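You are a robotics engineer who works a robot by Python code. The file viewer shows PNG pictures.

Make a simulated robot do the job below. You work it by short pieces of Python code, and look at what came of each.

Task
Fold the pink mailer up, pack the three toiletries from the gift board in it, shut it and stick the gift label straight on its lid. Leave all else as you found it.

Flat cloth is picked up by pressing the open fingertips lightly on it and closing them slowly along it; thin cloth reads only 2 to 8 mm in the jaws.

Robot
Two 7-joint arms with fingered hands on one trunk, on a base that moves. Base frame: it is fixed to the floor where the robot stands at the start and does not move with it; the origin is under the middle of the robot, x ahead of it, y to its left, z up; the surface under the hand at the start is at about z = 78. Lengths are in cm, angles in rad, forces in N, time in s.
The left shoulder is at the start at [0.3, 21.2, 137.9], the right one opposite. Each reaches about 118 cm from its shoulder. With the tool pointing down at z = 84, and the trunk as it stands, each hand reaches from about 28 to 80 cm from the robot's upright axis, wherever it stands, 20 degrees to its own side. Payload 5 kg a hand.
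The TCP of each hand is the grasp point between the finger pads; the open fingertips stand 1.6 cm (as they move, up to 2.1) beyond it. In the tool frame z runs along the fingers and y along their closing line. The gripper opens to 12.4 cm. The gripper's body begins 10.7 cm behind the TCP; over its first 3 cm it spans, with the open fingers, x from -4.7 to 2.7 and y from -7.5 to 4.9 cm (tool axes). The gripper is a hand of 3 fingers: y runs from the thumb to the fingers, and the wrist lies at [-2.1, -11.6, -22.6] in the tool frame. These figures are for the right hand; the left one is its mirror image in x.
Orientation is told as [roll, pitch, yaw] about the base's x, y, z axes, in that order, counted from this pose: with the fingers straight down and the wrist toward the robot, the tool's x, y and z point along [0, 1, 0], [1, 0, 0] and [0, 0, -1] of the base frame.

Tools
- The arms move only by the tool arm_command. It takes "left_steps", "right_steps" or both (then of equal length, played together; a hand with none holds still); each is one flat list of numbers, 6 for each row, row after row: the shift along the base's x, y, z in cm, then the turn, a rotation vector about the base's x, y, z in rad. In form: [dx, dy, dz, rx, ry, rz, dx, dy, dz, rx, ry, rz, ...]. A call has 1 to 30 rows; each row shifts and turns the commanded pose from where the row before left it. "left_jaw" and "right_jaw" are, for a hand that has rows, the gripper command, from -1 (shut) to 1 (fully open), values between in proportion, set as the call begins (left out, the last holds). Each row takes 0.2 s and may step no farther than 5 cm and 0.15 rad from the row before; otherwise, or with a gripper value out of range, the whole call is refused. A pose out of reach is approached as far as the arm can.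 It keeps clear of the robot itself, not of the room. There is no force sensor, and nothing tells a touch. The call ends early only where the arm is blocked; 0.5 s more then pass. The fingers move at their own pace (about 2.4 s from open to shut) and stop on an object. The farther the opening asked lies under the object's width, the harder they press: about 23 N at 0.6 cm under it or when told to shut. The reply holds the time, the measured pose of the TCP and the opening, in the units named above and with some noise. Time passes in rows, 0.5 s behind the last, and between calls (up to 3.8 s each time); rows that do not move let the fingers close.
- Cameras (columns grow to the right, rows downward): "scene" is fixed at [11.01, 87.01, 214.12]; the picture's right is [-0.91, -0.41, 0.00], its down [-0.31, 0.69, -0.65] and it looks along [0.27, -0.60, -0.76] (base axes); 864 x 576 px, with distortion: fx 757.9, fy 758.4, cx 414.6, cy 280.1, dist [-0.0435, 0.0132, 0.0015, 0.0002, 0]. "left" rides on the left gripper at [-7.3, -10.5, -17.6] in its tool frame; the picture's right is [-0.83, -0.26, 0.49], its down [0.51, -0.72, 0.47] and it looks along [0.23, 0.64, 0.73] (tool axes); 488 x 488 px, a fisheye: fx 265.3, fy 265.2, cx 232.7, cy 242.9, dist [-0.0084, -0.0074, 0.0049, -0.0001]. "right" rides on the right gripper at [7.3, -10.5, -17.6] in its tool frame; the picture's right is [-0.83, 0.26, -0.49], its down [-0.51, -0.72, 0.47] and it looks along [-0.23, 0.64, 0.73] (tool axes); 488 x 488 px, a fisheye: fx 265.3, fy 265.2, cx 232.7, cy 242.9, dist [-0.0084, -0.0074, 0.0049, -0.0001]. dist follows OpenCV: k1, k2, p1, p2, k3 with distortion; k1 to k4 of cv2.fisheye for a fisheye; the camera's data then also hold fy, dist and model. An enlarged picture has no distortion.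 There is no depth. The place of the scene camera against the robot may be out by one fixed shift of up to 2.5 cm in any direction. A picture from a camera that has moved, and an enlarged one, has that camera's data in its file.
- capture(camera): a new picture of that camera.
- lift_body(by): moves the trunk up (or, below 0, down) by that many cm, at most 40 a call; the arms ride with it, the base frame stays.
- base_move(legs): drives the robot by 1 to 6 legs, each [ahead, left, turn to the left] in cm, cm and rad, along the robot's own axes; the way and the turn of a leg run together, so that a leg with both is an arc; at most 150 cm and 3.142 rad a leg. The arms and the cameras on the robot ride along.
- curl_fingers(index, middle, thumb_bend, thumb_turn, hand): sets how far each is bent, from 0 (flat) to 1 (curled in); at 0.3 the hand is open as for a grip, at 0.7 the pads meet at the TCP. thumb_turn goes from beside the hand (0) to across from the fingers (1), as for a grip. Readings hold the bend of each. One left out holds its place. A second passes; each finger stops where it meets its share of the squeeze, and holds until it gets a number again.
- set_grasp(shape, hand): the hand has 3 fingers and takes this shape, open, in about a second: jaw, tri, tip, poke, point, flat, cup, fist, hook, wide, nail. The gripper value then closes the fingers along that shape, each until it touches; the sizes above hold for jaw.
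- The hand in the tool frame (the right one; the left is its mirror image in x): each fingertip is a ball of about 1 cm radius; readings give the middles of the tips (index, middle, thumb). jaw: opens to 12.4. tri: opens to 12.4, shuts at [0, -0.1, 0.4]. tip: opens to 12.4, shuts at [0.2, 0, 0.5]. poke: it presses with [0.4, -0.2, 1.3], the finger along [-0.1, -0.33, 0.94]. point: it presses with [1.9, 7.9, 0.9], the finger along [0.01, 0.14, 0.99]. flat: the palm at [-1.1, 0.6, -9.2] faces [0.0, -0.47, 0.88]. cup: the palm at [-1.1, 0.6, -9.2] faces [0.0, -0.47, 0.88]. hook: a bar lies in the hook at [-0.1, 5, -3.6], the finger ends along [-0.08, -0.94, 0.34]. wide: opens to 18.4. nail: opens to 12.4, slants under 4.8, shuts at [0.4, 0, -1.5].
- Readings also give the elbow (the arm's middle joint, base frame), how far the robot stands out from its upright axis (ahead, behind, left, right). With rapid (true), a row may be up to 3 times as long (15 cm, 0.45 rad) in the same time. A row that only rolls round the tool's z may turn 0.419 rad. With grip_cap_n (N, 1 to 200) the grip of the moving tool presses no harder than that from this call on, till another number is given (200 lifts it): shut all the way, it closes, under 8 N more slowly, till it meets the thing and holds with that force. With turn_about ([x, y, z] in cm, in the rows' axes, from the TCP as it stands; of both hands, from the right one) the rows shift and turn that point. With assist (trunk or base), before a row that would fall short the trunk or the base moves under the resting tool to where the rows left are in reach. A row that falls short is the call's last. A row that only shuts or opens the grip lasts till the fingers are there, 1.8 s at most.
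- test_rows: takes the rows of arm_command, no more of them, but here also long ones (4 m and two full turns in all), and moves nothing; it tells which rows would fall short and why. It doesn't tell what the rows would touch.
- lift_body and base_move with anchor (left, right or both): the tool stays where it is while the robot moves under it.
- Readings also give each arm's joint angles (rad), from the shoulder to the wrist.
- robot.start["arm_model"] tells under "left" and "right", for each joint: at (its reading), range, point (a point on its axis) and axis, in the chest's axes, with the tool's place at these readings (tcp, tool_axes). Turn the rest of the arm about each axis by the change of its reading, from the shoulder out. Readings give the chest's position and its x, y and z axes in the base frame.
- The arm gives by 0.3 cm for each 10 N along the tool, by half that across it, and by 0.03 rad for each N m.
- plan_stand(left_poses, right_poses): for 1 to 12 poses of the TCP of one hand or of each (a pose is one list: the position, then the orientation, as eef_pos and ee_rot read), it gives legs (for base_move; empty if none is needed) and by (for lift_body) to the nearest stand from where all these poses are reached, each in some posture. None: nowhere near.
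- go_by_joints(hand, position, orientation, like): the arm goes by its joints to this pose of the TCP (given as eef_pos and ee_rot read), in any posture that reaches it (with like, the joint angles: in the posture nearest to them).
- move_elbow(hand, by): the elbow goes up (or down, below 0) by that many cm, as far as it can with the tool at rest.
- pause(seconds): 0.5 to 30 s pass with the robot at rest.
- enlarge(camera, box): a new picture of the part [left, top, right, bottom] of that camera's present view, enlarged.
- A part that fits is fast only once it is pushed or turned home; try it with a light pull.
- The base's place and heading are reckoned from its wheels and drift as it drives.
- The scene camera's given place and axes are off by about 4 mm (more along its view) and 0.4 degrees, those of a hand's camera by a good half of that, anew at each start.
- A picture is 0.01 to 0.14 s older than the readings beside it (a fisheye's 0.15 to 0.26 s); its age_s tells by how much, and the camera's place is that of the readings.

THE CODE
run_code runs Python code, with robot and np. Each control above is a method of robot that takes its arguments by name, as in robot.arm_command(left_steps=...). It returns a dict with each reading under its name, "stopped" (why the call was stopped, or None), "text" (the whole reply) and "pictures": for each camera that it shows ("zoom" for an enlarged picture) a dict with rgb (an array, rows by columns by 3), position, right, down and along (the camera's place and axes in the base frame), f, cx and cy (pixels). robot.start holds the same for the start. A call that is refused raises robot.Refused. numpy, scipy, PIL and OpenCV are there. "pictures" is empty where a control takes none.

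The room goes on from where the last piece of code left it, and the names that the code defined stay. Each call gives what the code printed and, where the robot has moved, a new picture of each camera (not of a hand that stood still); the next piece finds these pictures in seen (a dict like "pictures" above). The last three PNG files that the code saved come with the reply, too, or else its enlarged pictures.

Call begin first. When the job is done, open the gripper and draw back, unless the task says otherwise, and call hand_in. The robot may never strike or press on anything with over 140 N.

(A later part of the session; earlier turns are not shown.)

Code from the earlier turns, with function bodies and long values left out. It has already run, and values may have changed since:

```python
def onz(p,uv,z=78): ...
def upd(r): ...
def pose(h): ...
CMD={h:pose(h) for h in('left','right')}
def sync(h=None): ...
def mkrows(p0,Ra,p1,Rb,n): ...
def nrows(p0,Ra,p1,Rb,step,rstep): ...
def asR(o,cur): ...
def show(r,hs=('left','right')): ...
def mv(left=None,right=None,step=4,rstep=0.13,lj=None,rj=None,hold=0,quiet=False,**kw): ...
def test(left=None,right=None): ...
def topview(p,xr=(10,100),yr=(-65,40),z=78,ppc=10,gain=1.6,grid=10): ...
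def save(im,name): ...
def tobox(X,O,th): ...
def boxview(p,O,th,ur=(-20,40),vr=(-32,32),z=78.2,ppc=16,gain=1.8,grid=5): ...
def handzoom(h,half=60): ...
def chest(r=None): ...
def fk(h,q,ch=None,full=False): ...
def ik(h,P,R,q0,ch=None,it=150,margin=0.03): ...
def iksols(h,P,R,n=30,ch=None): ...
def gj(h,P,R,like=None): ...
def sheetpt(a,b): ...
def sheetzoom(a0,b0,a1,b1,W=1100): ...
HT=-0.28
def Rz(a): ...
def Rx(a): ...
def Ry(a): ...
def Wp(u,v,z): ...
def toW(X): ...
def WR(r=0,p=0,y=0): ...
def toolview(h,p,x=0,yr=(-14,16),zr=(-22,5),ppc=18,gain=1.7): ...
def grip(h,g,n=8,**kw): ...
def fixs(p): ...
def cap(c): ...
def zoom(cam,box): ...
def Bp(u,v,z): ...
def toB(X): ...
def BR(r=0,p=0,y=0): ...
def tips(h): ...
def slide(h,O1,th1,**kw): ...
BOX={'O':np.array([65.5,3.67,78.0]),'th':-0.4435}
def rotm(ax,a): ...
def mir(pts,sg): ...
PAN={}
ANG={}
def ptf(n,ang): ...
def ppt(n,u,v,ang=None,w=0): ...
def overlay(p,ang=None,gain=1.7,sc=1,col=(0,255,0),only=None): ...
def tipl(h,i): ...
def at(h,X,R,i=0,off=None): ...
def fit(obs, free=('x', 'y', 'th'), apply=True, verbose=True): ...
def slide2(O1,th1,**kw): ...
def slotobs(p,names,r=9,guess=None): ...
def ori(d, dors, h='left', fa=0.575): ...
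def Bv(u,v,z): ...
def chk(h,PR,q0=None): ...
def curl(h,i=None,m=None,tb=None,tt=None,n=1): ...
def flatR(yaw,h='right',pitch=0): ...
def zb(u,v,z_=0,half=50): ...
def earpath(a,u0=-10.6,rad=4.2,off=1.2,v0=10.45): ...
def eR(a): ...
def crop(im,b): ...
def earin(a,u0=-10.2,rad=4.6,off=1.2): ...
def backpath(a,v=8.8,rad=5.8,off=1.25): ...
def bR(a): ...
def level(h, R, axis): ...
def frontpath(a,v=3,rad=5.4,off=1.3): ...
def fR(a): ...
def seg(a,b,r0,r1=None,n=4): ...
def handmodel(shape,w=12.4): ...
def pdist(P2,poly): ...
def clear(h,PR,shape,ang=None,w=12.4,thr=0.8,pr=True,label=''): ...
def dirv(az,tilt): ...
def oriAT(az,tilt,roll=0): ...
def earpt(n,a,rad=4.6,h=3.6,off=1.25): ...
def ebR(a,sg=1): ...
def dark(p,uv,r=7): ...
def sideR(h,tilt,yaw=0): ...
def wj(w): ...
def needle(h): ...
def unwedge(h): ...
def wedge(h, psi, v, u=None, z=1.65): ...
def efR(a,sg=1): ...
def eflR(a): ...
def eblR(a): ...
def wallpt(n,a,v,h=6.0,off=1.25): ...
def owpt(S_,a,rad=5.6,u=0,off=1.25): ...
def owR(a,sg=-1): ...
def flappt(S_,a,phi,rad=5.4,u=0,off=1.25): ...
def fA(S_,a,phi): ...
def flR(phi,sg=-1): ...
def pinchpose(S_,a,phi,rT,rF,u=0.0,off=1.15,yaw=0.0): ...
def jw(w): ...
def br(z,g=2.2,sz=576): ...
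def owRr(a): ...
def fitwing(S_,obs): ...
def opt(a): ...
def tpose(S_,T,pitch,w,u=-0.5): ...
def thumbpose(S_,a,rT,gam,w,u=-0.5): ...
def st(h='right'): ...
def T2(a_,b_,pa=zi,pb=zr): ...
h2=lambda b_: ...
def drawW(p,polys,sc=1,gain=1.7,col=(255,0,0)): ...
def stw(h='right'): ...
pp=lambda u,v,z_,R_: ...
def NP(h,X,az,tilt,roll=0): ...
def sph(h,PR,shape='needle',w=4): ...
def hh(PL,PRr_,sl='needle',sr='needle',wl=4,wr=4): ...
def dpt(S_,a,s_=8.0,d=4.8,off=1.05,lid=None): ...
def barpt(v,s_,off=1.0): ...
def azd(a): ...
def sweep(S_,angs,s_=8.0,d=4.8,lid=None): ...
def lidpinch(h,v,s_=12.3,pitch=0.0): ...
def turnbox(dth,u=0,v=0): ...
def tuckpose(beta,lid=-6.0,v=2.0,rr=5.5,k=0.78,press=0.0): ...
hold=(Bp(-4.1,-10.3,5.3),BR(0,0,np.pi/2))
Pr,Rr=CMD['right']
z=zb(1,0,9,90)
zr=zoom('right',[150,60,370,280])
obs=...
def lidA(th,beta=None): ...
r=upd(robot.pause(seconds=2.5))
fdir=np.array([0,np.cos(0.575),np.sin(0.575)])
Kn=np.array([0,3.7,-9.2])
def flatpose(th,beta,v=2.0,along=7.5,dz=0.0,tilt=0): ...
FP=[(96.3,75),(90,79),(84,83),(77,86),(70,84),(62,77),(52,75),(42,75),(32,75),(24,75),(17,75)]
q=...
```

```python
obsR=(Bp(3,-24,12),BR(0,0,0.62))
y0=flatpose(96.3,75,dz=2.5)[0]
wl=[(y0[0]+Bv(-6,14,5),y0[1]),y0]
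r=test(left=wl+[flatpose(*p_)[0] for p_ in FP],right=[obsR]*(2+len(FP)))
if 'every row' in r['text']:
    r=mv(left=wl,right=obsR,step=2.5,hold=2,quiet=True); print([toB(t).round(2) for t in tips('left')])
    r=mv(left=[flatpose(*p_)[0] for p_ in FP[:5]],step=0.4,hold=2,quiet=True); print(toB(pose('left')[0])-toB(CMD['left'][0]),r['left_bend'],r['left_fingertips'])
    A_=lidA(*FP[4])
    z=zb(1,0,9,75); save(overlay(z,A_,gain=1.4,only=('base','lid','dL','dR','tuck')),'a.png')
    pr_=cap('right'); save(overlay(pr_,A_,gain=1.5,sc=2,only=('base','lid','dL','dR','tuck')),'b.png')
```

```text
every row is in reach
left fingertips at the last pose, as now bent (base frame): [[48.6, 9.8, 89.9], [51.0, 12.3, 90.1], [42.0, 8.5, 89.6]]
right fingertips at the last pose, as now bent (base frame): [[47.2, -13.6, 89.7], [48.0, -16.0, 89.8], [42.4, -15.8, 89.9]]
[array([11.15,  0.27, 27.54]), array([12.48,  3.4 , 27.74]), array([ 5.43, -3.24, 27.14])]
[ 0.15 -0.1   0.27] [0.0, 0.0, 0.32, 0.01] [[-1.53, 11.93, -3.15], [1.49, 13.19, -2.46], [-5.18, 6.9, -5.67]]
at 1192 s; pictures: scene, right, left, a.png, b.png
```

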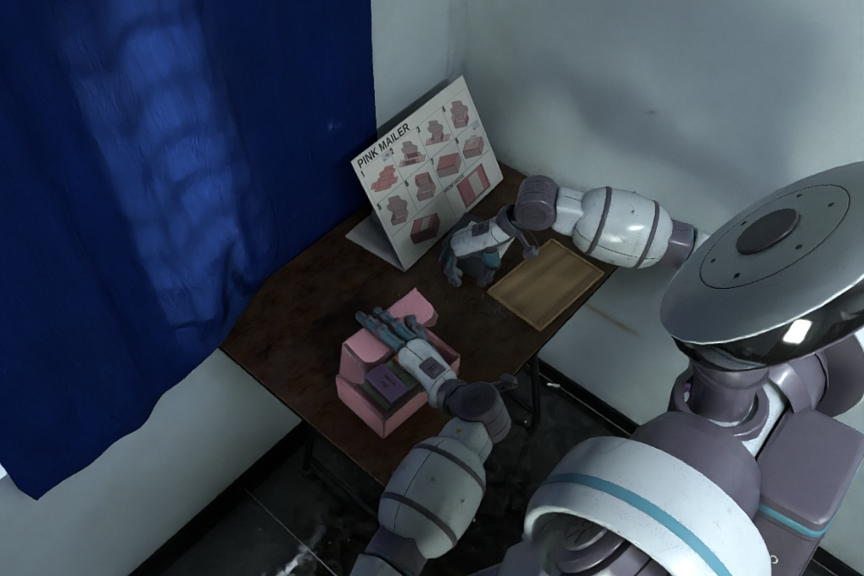

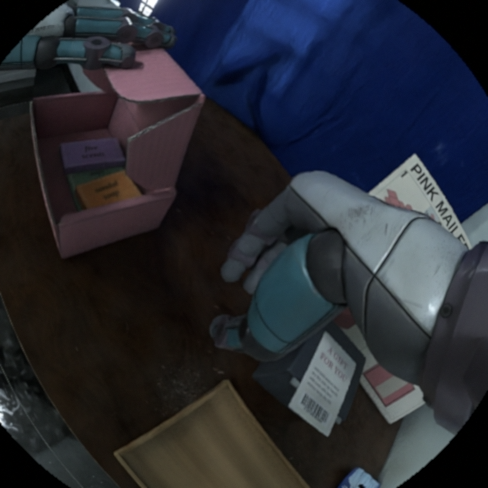

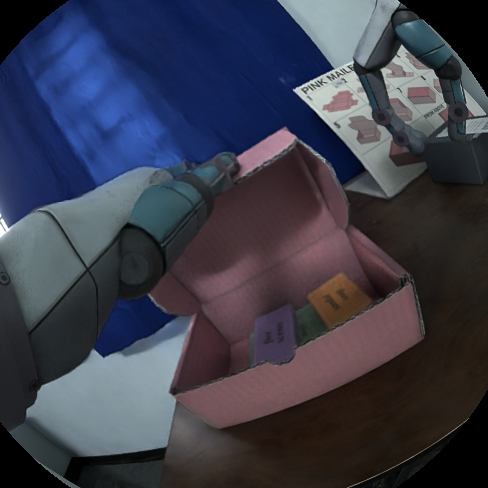

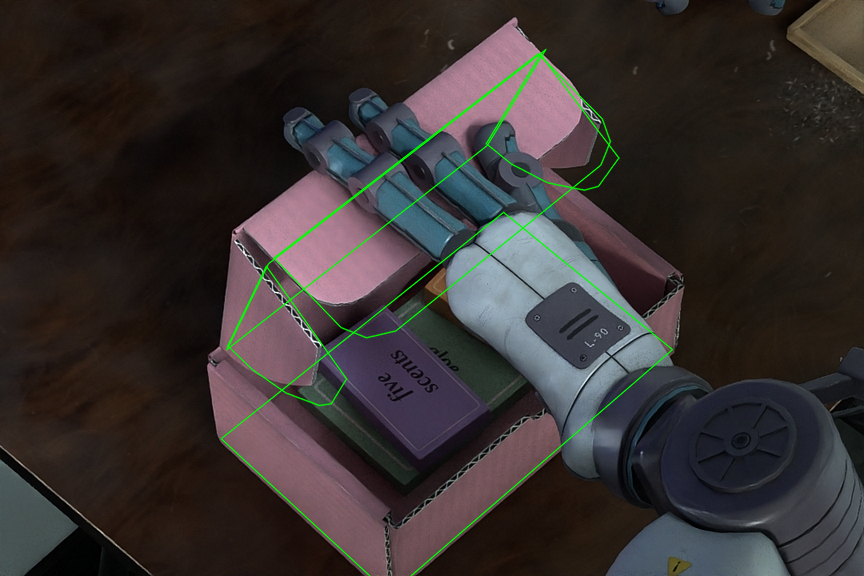

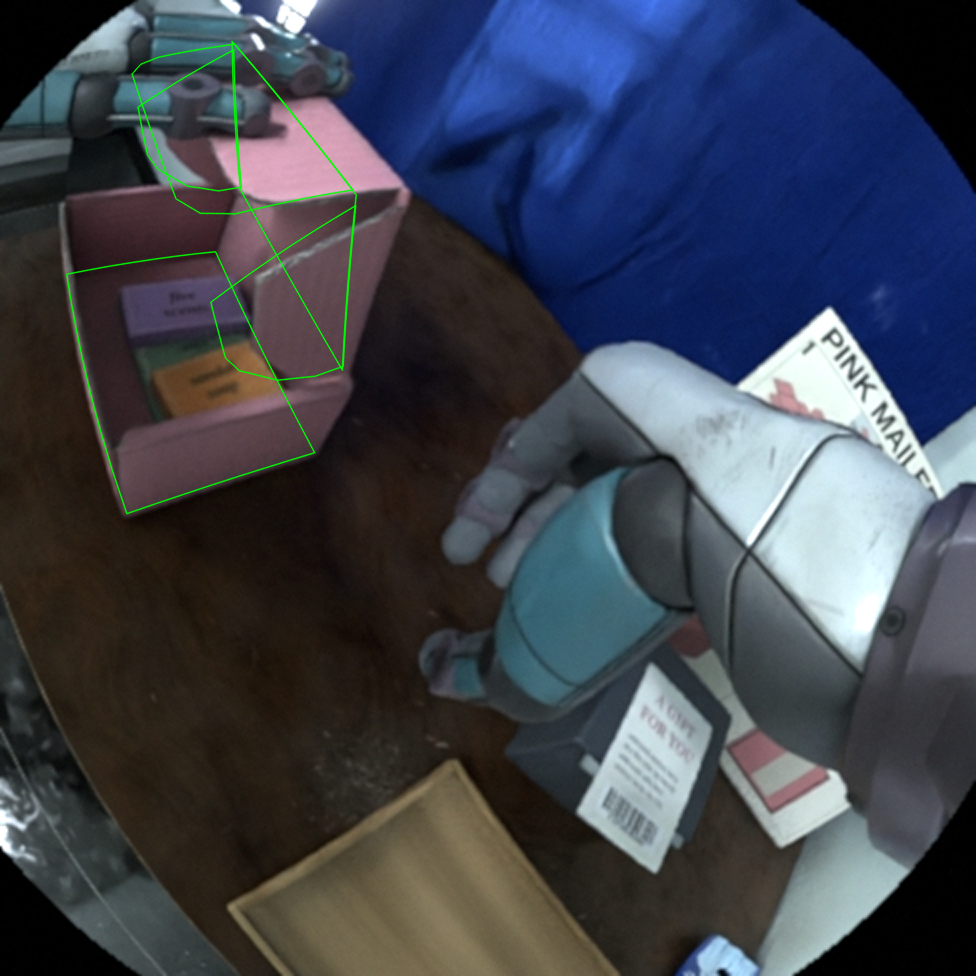

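```python
import inspect
print(BOX, ANG, FP)
st('left'); st('right')
```

```text
{'O': array([51.09,  8.58, 78.  ]), 'th': np.float64(-0.36554337188215413)} {'eFL': 90, 'B': 88.8, 'lid': np.float64(-5.116850208781927), 'dL': np.float64(91.06704221887868), 'F': np.float64(84.11472233569162), 'eBR': 88, 'eFR': 88, 'eBL': 90, 'oL': 90, 'rL': 90, 'iL': 90, 'oR': 90, 'iR': 90.0, 'rR': 90.0, 'dR': np.float64(86.00129481832043), 'tuck': np.float64(75.40466836888004)} [(96.3, 75), (90, 79), (84, 83), (77, 86), (70, 84), (62, 77), (52, 75), (42, 75), (32, 75), (24, 75), (17, 75)]
0.01 [0.0, 0.0, 0.32, 0.01] [-3.15  1.9  11.58] [array([ 5.  ,  0.37, 20.84]), array([ 6.45,  3.38, 20.96]), array([-0.6 , -3.26, 20.15])]
3.34 [0.6, 0.6, 0.59, 1.0] [  2.9  -24.35  12.14] [array([  4.44, -22.13,  11.61]), array([  5.95, -24.17,  11.78]), array([  0.72, -25.95,  11.82])]
at 1192 s; pictures: none, as the robot has not moved
```

```python
s=cap('scene')
z1=zb(3,0,14,60)
pr=cap('right')
save(np.clip(z1['rgb'].astype(float)*1.5,0,255).astype(np.uint8),'a.png')
save(overlay(pr,lidA(80,80),1.5,2,only=['lid','tuck','dR','dL']),'b.png')
print(Kn,fdir)
print(PAN['dL'][3],PAN['tuck'][3],PAN['lid'][3])
```

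```text
[ 0.   3.7 -9.2] [0.   0.84 0.54]
[(14.4, 9.65), (14.8, 11.5), (16.3, 13.8), (18.8, 15.7), (20.3, 16.2), (24.3, 16.2), (26.5, 9.65)] [(27.15, -9.2), (32.0, -9.15), (33.2, -8.55), (33.85, -7.2), (33.85, 7.2), (33.2, 8.55), (32.0, 9.15), (27.15, 9.2)] [(14.15, -9.65), (27.15, -9.65), (27.15, 9.65), (14.15, 9.65)]
at 1192 s; pictures: a.png, b.png
```

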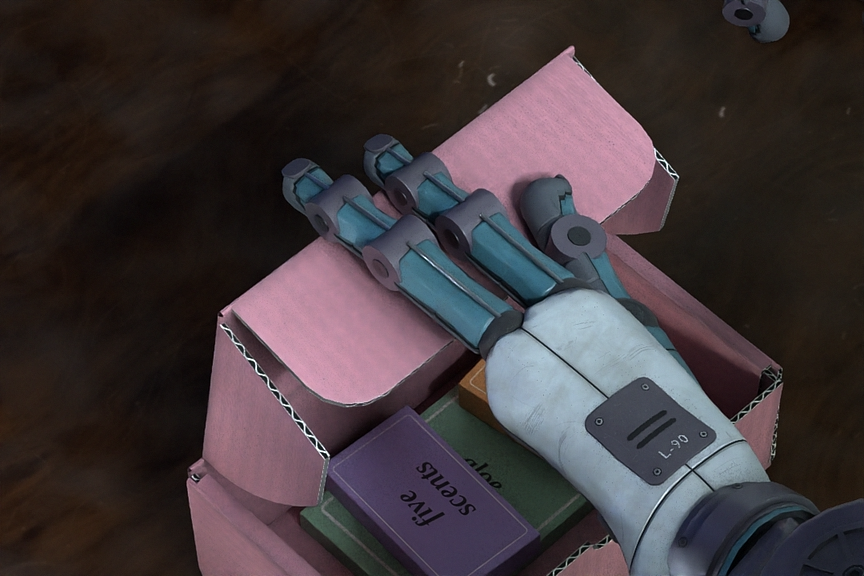

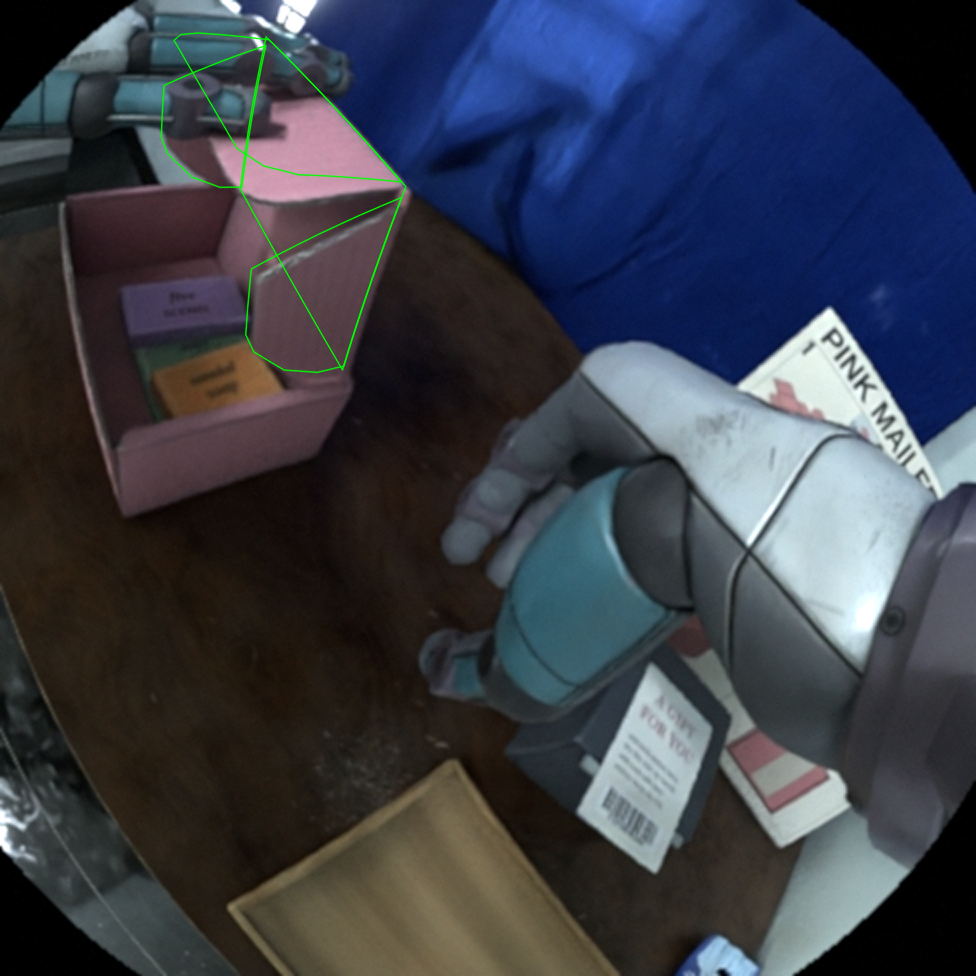

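```python
P0,R_=CMD['left']
print(toB(P0))
r=mv(left=(P0+Bv(-1.2,0,-0.9),R_),step=0.4,hold=1,quiet=True)
st('left')
s=cap('scene'); z1=zb(1,0,13,60); pr=cap('right')
save(np.clip(z1['rgb'].astype(float)*1.5,0,255).astype(np.uint8),'a.png')
save(overlay(pr,lidA(70,76),1.5,2,only=['lid','tuck','dR','dL']),'b.png')
```

```text
[-3.3   2.   11.31]
11.88 [0.01, 0.0, 0.32, 0.0] [-4.39  1.83 11.24] [array([ 3.43,  0.25, 20.4 ]), array([ 5.02,  3.28, 20.9 ]), array([-2.12, -3.19, 20.09])]
at 1194 s; pictures: scene, left, a.png, b.png
```

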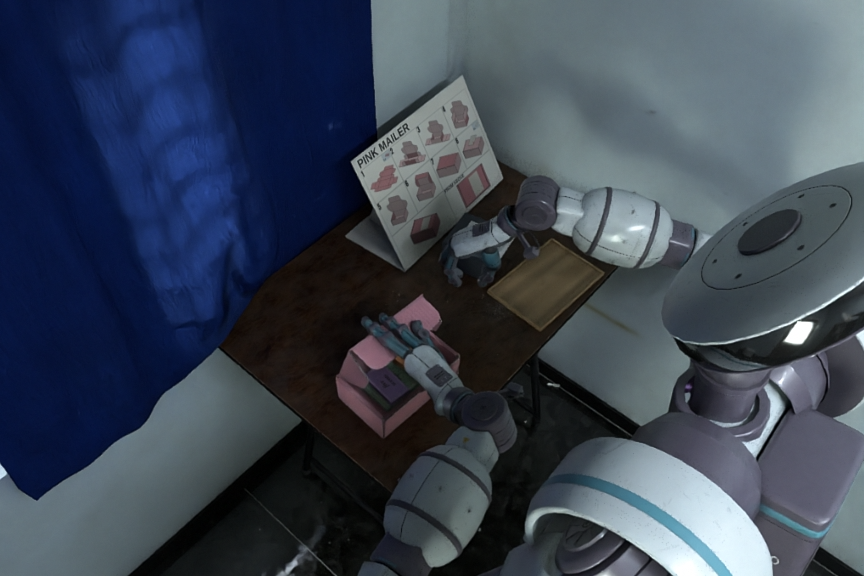

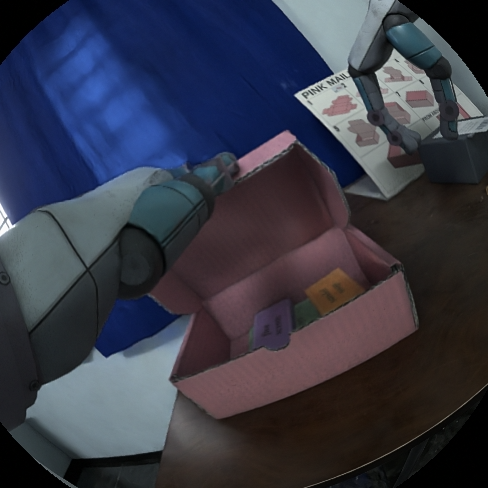

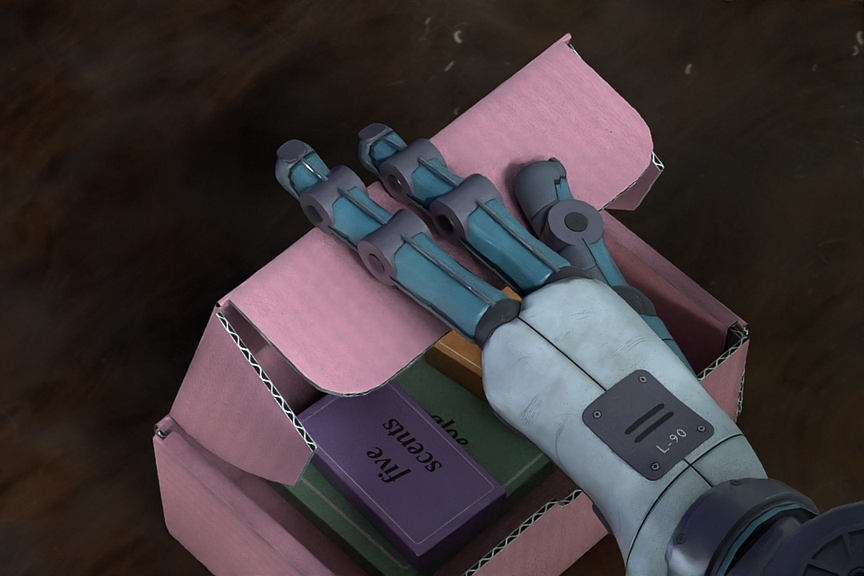

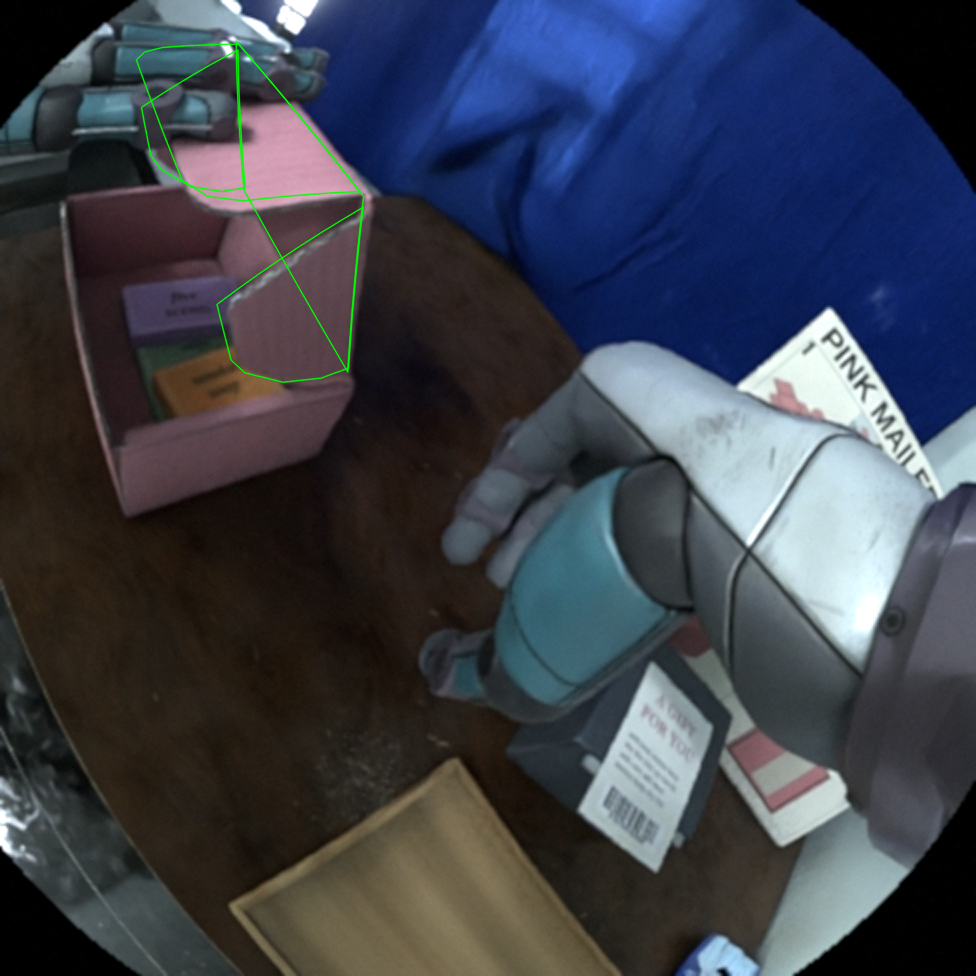

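```python
P0,R_=CMD['left']
r=mv(left=(P0+Bv(-1.8,0,-0.8),R_),step=0.4,hold=1,quiet=True)
st('left')
s=cap('scene'); z1=zb(1,0,12,60); pr=cap('right')
save(np.clip(z1['rgb'].astype(float)*1.5,0,255).astype(np.uint8),'a.png')
save(overlay(pr,lidA(61,76),1.5,2,only=['lid','tuck','dR','dL']),'b.png')
```

```text
11.88 [0.01, 0.0, 0.7, 0.0] [-6.17  1.92 10.3 ] [array([ 1.82,  0.33, 19.42]), array([ 3.27,  3.43, 19.91]), array([-3.87, -3.14, 19.07])]
at 1195 s; pictures: scene, left, a.png, b.png
```

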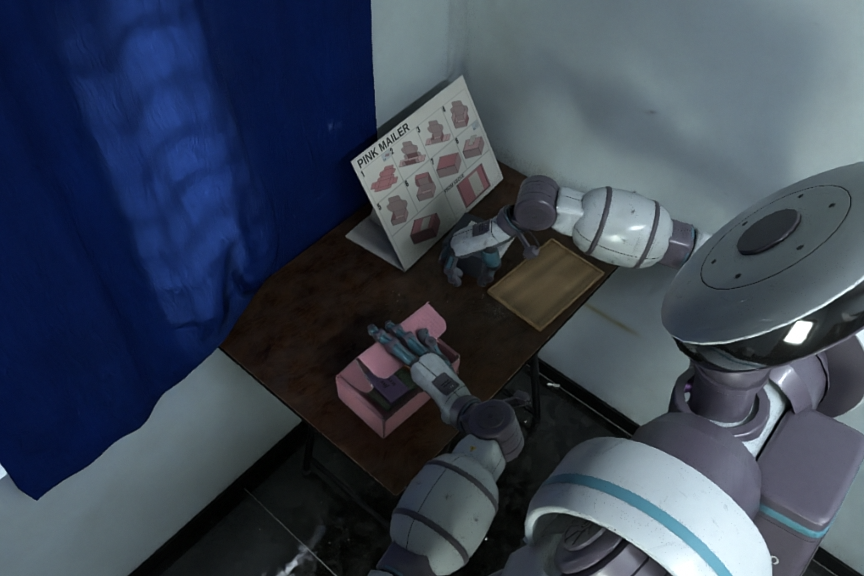

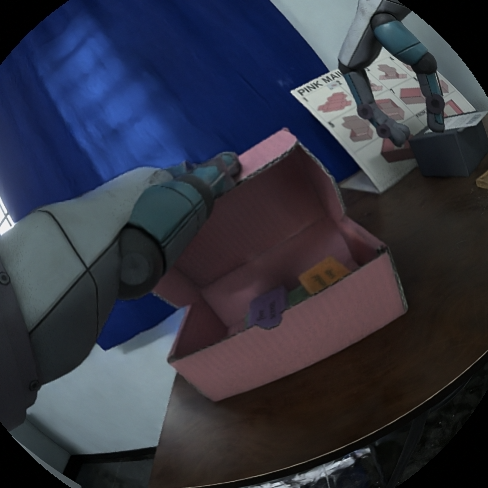

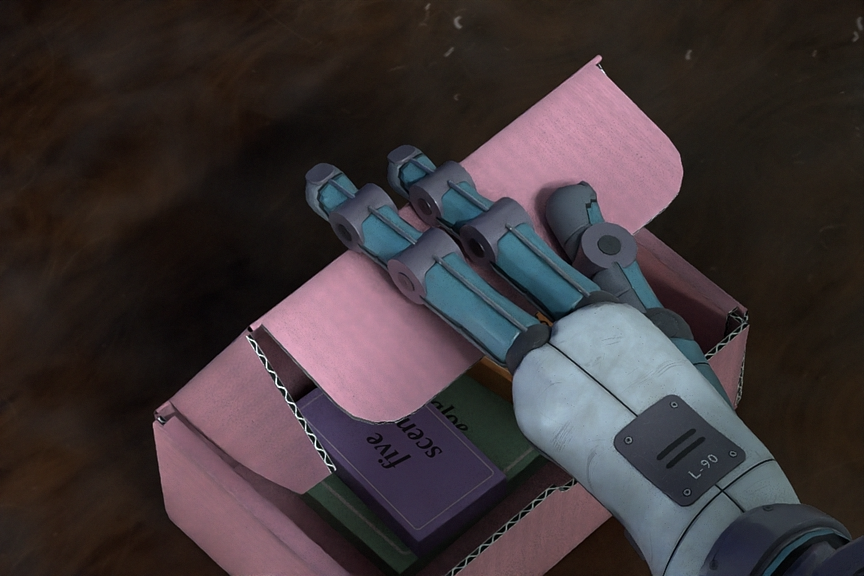

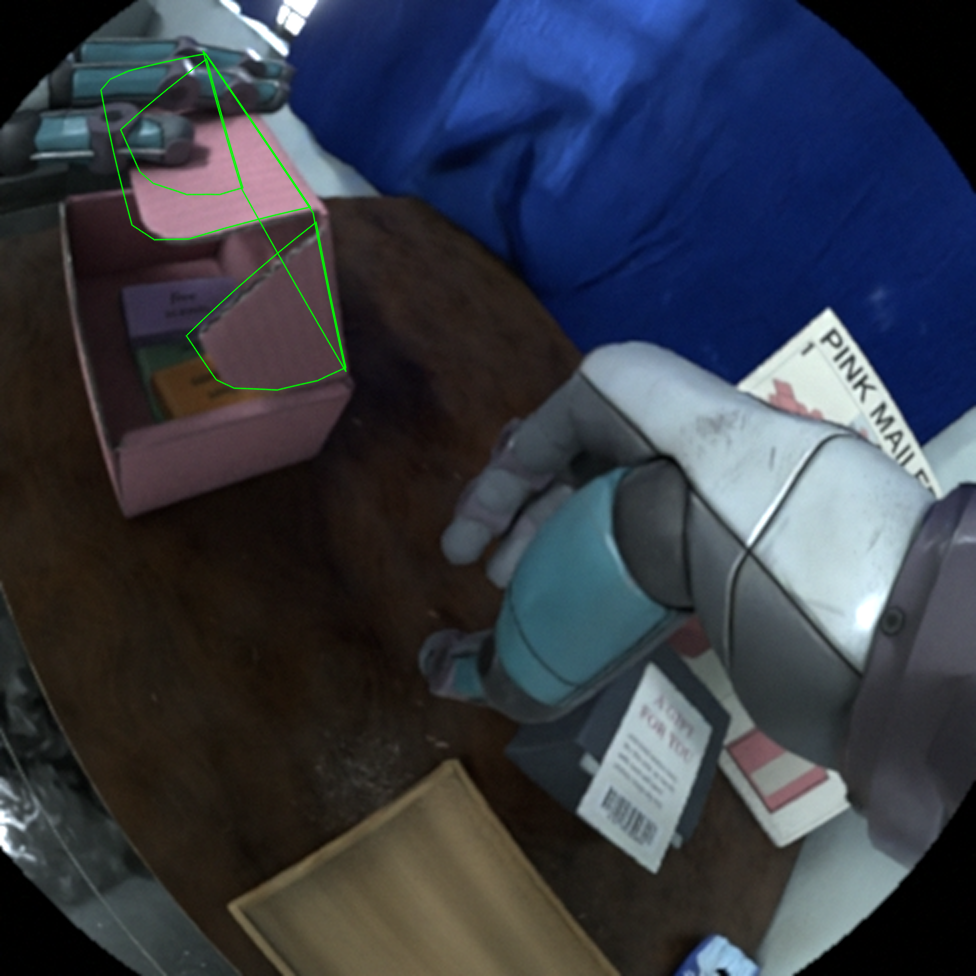

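```python
P0,R_=CMD['left']
r=mv(left=(P0+Bv(-1.9,0,-1.3),R_),step=0.4,hold=1,quiet=True)
st('left')
s=cap('scene'); z1=zb(0,0,11,60); pr=cap('right')
save(np.clip(z1['rgb'].astype(float)*1.5,0,255).astype(np.uint8),'a.png')
save(overlay(pr,lidA(53,76),1.5,2,only=['lid','tuck','dR','dL']),'b.png')
```

```text
11.88 [0.02, 0.0, 0.7, 0.0] [-8.15  1.91  8.54] [array([-0.1 ,  0.31, 17.36]), array([ 1.32,  3.45, 17.86]), array([-5.71, -3.19, 17.26])]
at 1197 s; pictures: scene, left, a.png, b.png
```

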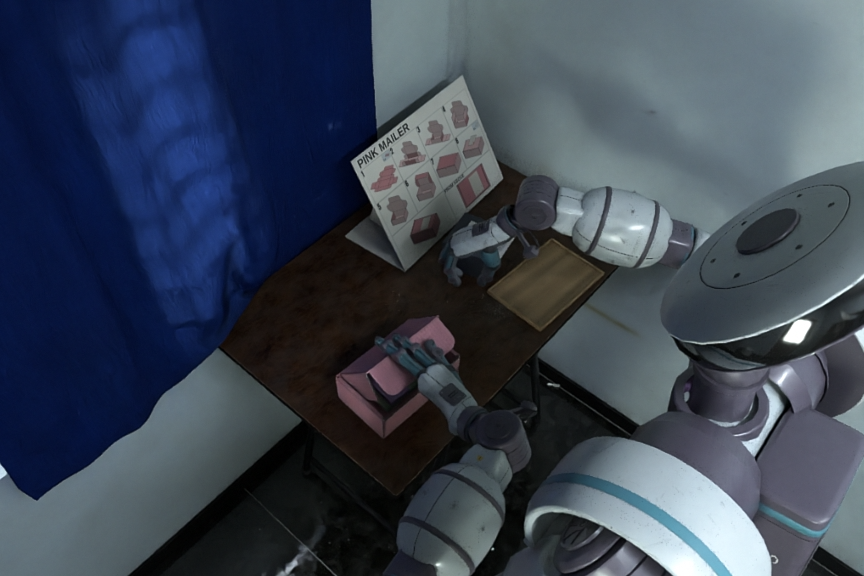

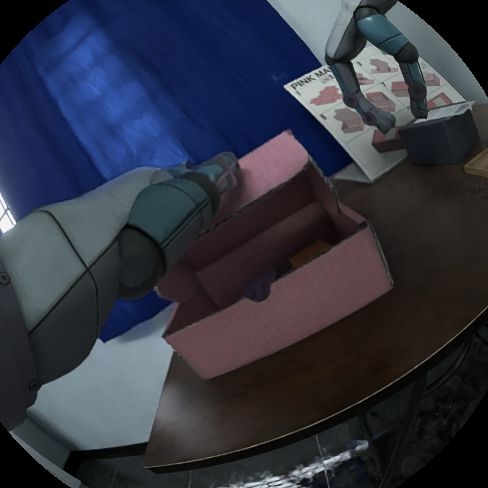

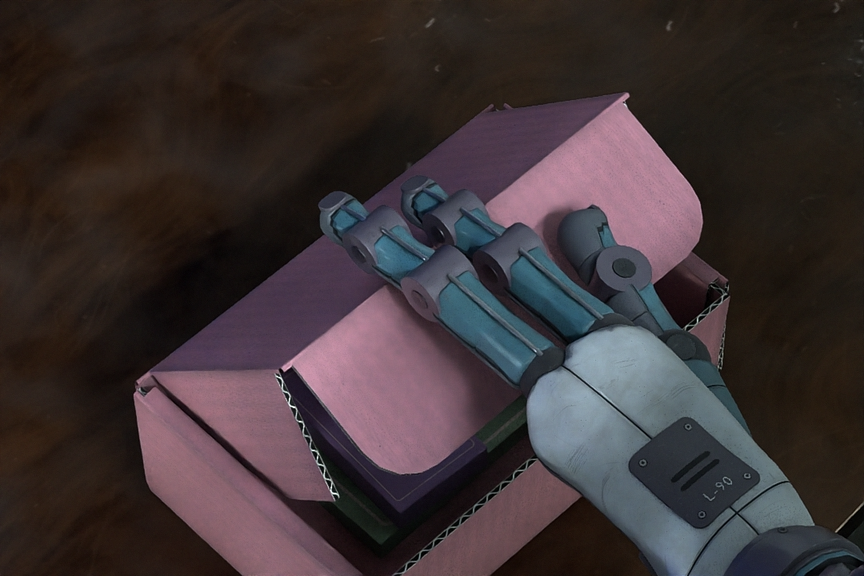

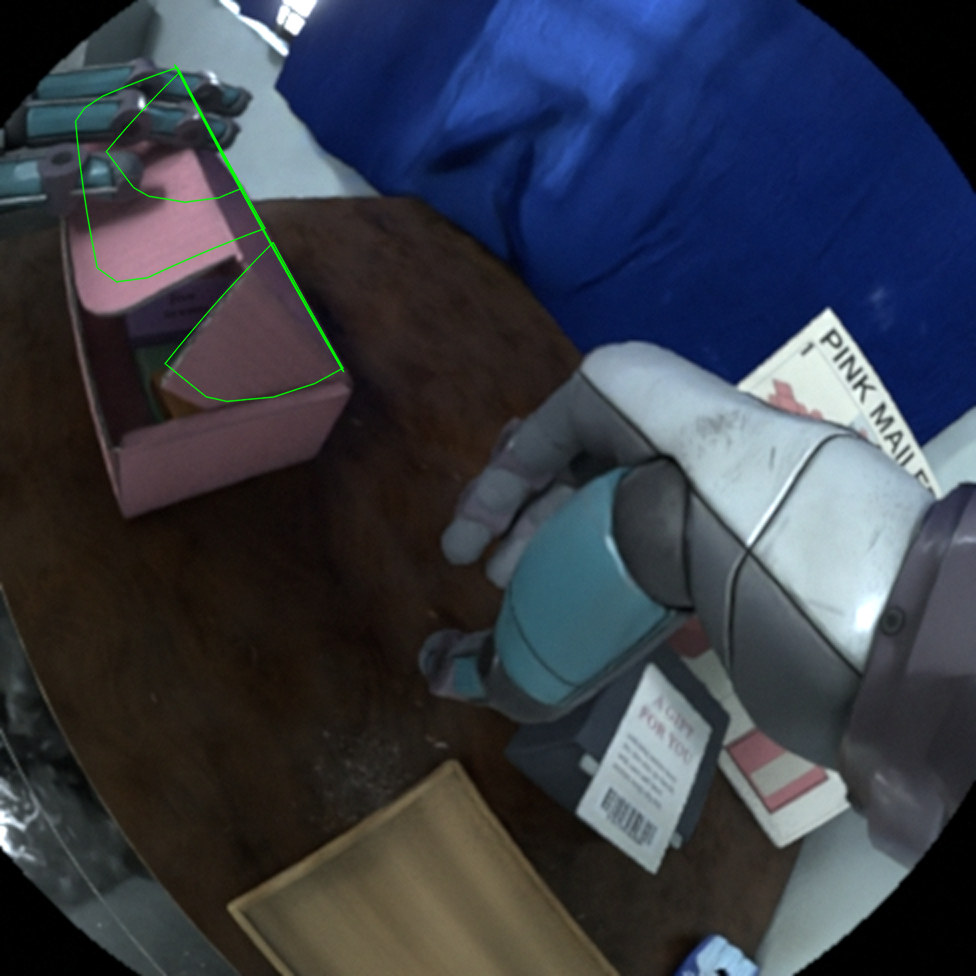

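```python
P0,R_=CMD['left']
def apx(th): return np.array([6.86-13*np.cos(np.radians(th)),0,7.57+13*np.sin(np.radians(th))])
W_=[(P0+Bv(*(apx(t)-apx(46))),R_) for t in (38,30,24,19)]
for w,t in zip(W_,(38,30,24,19)): clear('left',w,'flat',lidA(t,76),thr=1.0,label=str(t))
print(test(left=W_))
r=mv(left=W_[:2],step=0.5,hold=1,quiet=True)
st('left')
s=cap('scene'); z1=zb(-1,0,9,60); pr=cap('right')
save(np.clip(z1['rgb'].astype(float)*1.5,0,255).astype(np.uint8),'a.png')
save(overlay(pr,lidA(30,76),1.5,2,only=['lid','tuck','dR','dL']),'b.png')
```

```text
38 [('index', 'lid', -0.42), ('index', 'tuck', -0.42), ('middle', 'lid', -0.23), ('middle', 'tuck', -0.23), ('thumb', 'tuck', 0.7)]
30 [('index', 'lid', -0.42), ('index', 'tuck', -0.42), ('middle', 'lid', -0.24), ('middle', 'tuck', -0.23)]
24 [('index', 'lid', -0.42), ('index', 'tuck', -0.42), ('middle', 'lid', -0.26), ('middle', 'tuck', -0.23)]
19 [('index', 'lid', -0.42), ('index', 'tuck', -0.42), ('middle', 'lid', -0.28), ('middle', 'tuck', -0.23)]
every row is in reach
left fingertips at the last pose, as now bent (base frame): [[48.3, 10.0, 89.8], [50.8, 12.4, 90.3], [41.8, 8.7, 89.8]]
{'stopped': None, 'text': 'every row is in reach\nleft fingertips at the last pose, as now bent (base frame): [[48.3, 10.0, 89.8], [50.8, 12.4, 90.3], [41.8, 8.7, 89.8]]', 'every row is in reach': '', 'left fingertips at the last pose, as now bent (base frame)': [[48.3, 10.0, 89.8], [50.8, 12.4, 90.3], [41.8, 8.7, 89.8]], 'pictures': {}}
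11.88 [0.0, 0.0, 0.7, 0.0] [-10.35   2.02   5.45] [array([-2.27,  0.29, 15.01]), array([-0.81,  3.44, 14.68]), array([-7.77, -3.1 , 14.11])]
at 1200 s; pictures: scene, left, a.png, b.png
```

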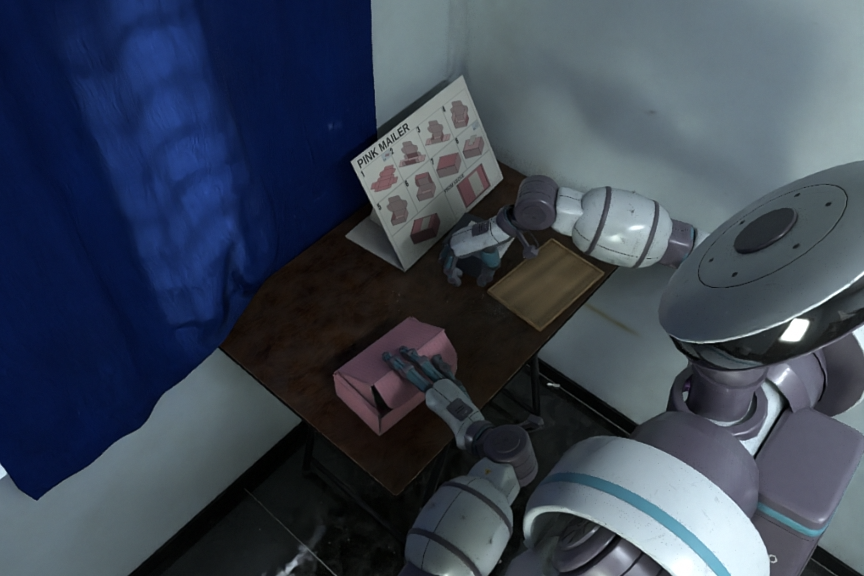

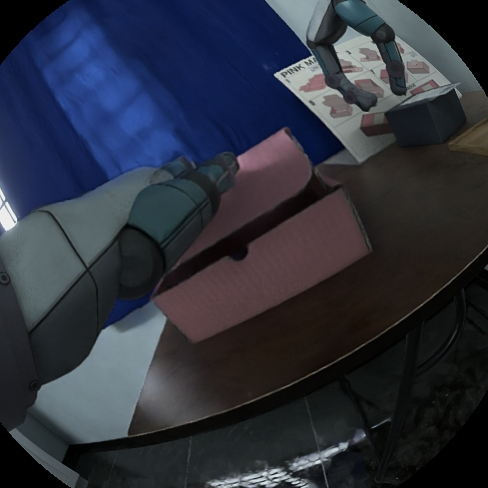

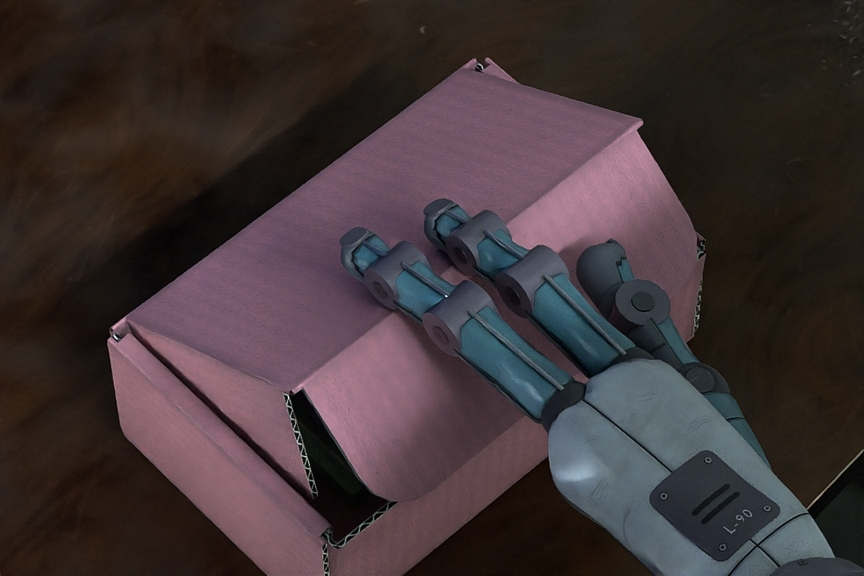

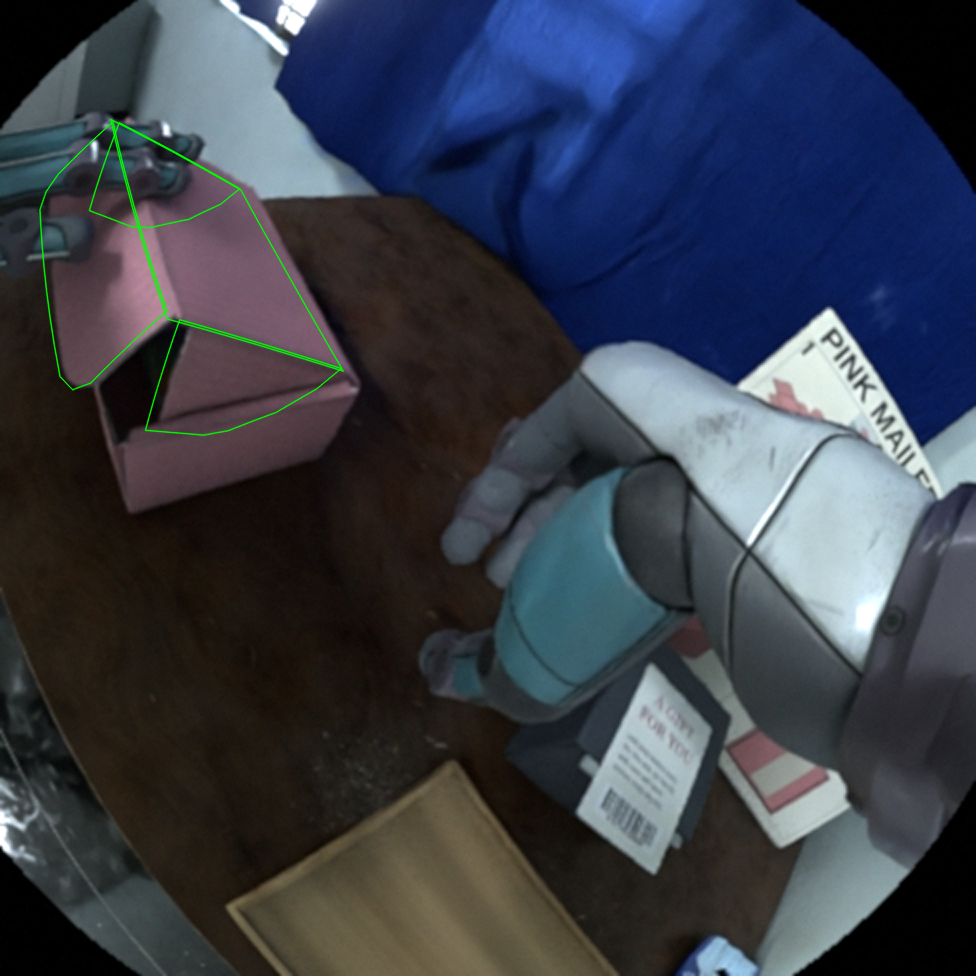

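```python
r=mv(left=W_[2:],step=0.5,hold=1,quiet=True)
st('left')
s=cap('scene'); z1=zb(-1,0,8,60); pr=cap('right')
save(np.clip(z1['rgb'].astype(float)*1.5,0,255).astype(np.uint8),'a.png')
save(overlay(pr,lidA(19,76),1.5,2,only=['lid','tuck','F']),'b.png')
```

```text
0.01 [0.0, 0.01, 0.7, 0.0] [-11.44   1.95   3.19] [array([-3.19,  0.4 , 12.33]), array([-1.9 ,  3.47, 12.31]), array([-8.87, -3.14, 11.87])]
at 1202 s; pictures: scene, left, a.png, b.png
```

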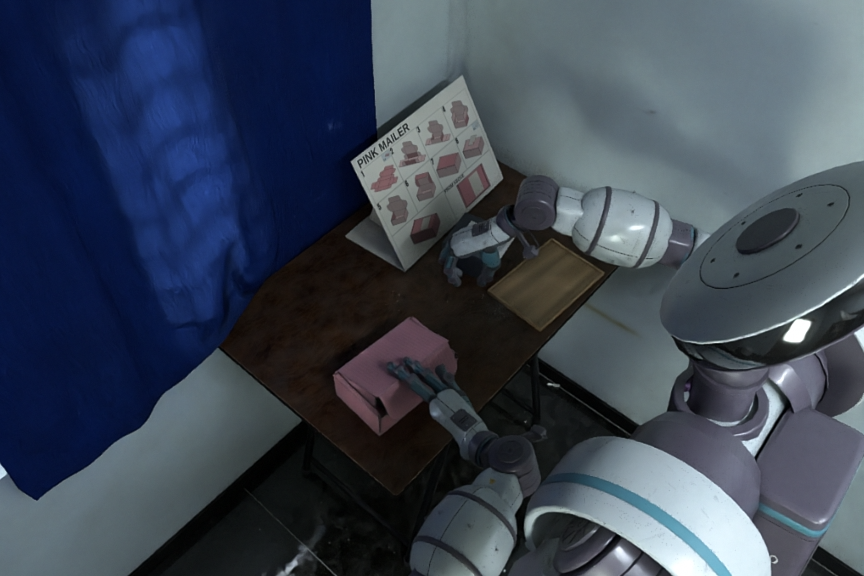

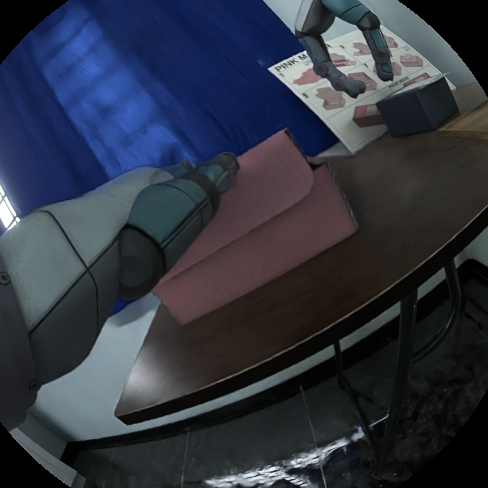

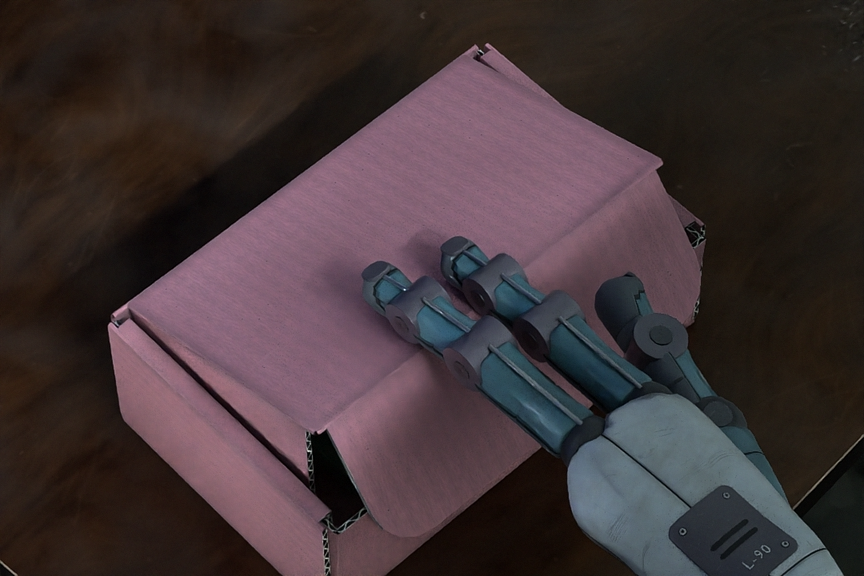

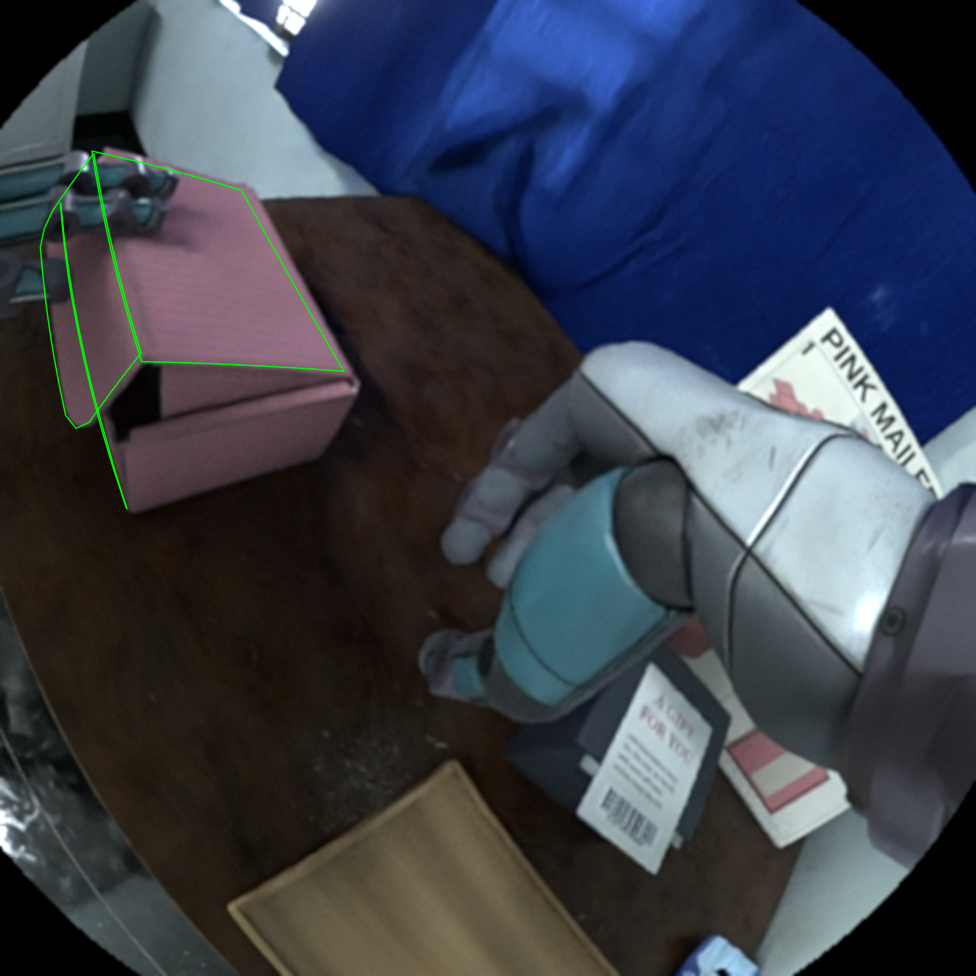

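```python
P1,R_=CMD['left']
W2=[(P1+Bv(*(apx(t)-apx(19))),R_) for t in (27,36,45,54)]+[(P1+Bv(*(apx(54)-apx(19)))+Bv(0,0,5),R_)]
r=mv(left=W2,step=0.8,hold=1,quiet=True)
st('left')
s=cap('scene'); z1=zb(-1,0,9,60); pr=cap('right')
save(np.clip(z1['rgb'].astype(float)*1.5,0,255).astype(np.uint8),'a.png')
save(overlay(pr,lidA(50,76),1.5,2,only=['lid','tuck','F']),'b.png')
print(PAN['F'][3],PAN['oL'][3],PAN['B'][3])
```

```text
11.91 [0.0, 0.0, 0.7, 0.0] [-6.6   1.91 14.35] [array([ 1.71,  0.31, 23.4 ]), array([ 3.09,  3.4 , 23.52]), array([-4.  , -3.2 , 23.01])]
[(-6.7, -10.45), (-14, -10.45), (-14, -1), (-13.1, 0), (-14, 1), (-14, 10.45), (-6.7, 10.45)] [(-6.7, 10.85), (-6.7, 18.2), (6.7, 18.2), (6.7, 10.85)] [(6.7, -10.45), (14.15, -10.45), (14.15, 10.45), (6.7, 10.45)]
at 1206 s; pictures: scene, left, a.png, b.png
```

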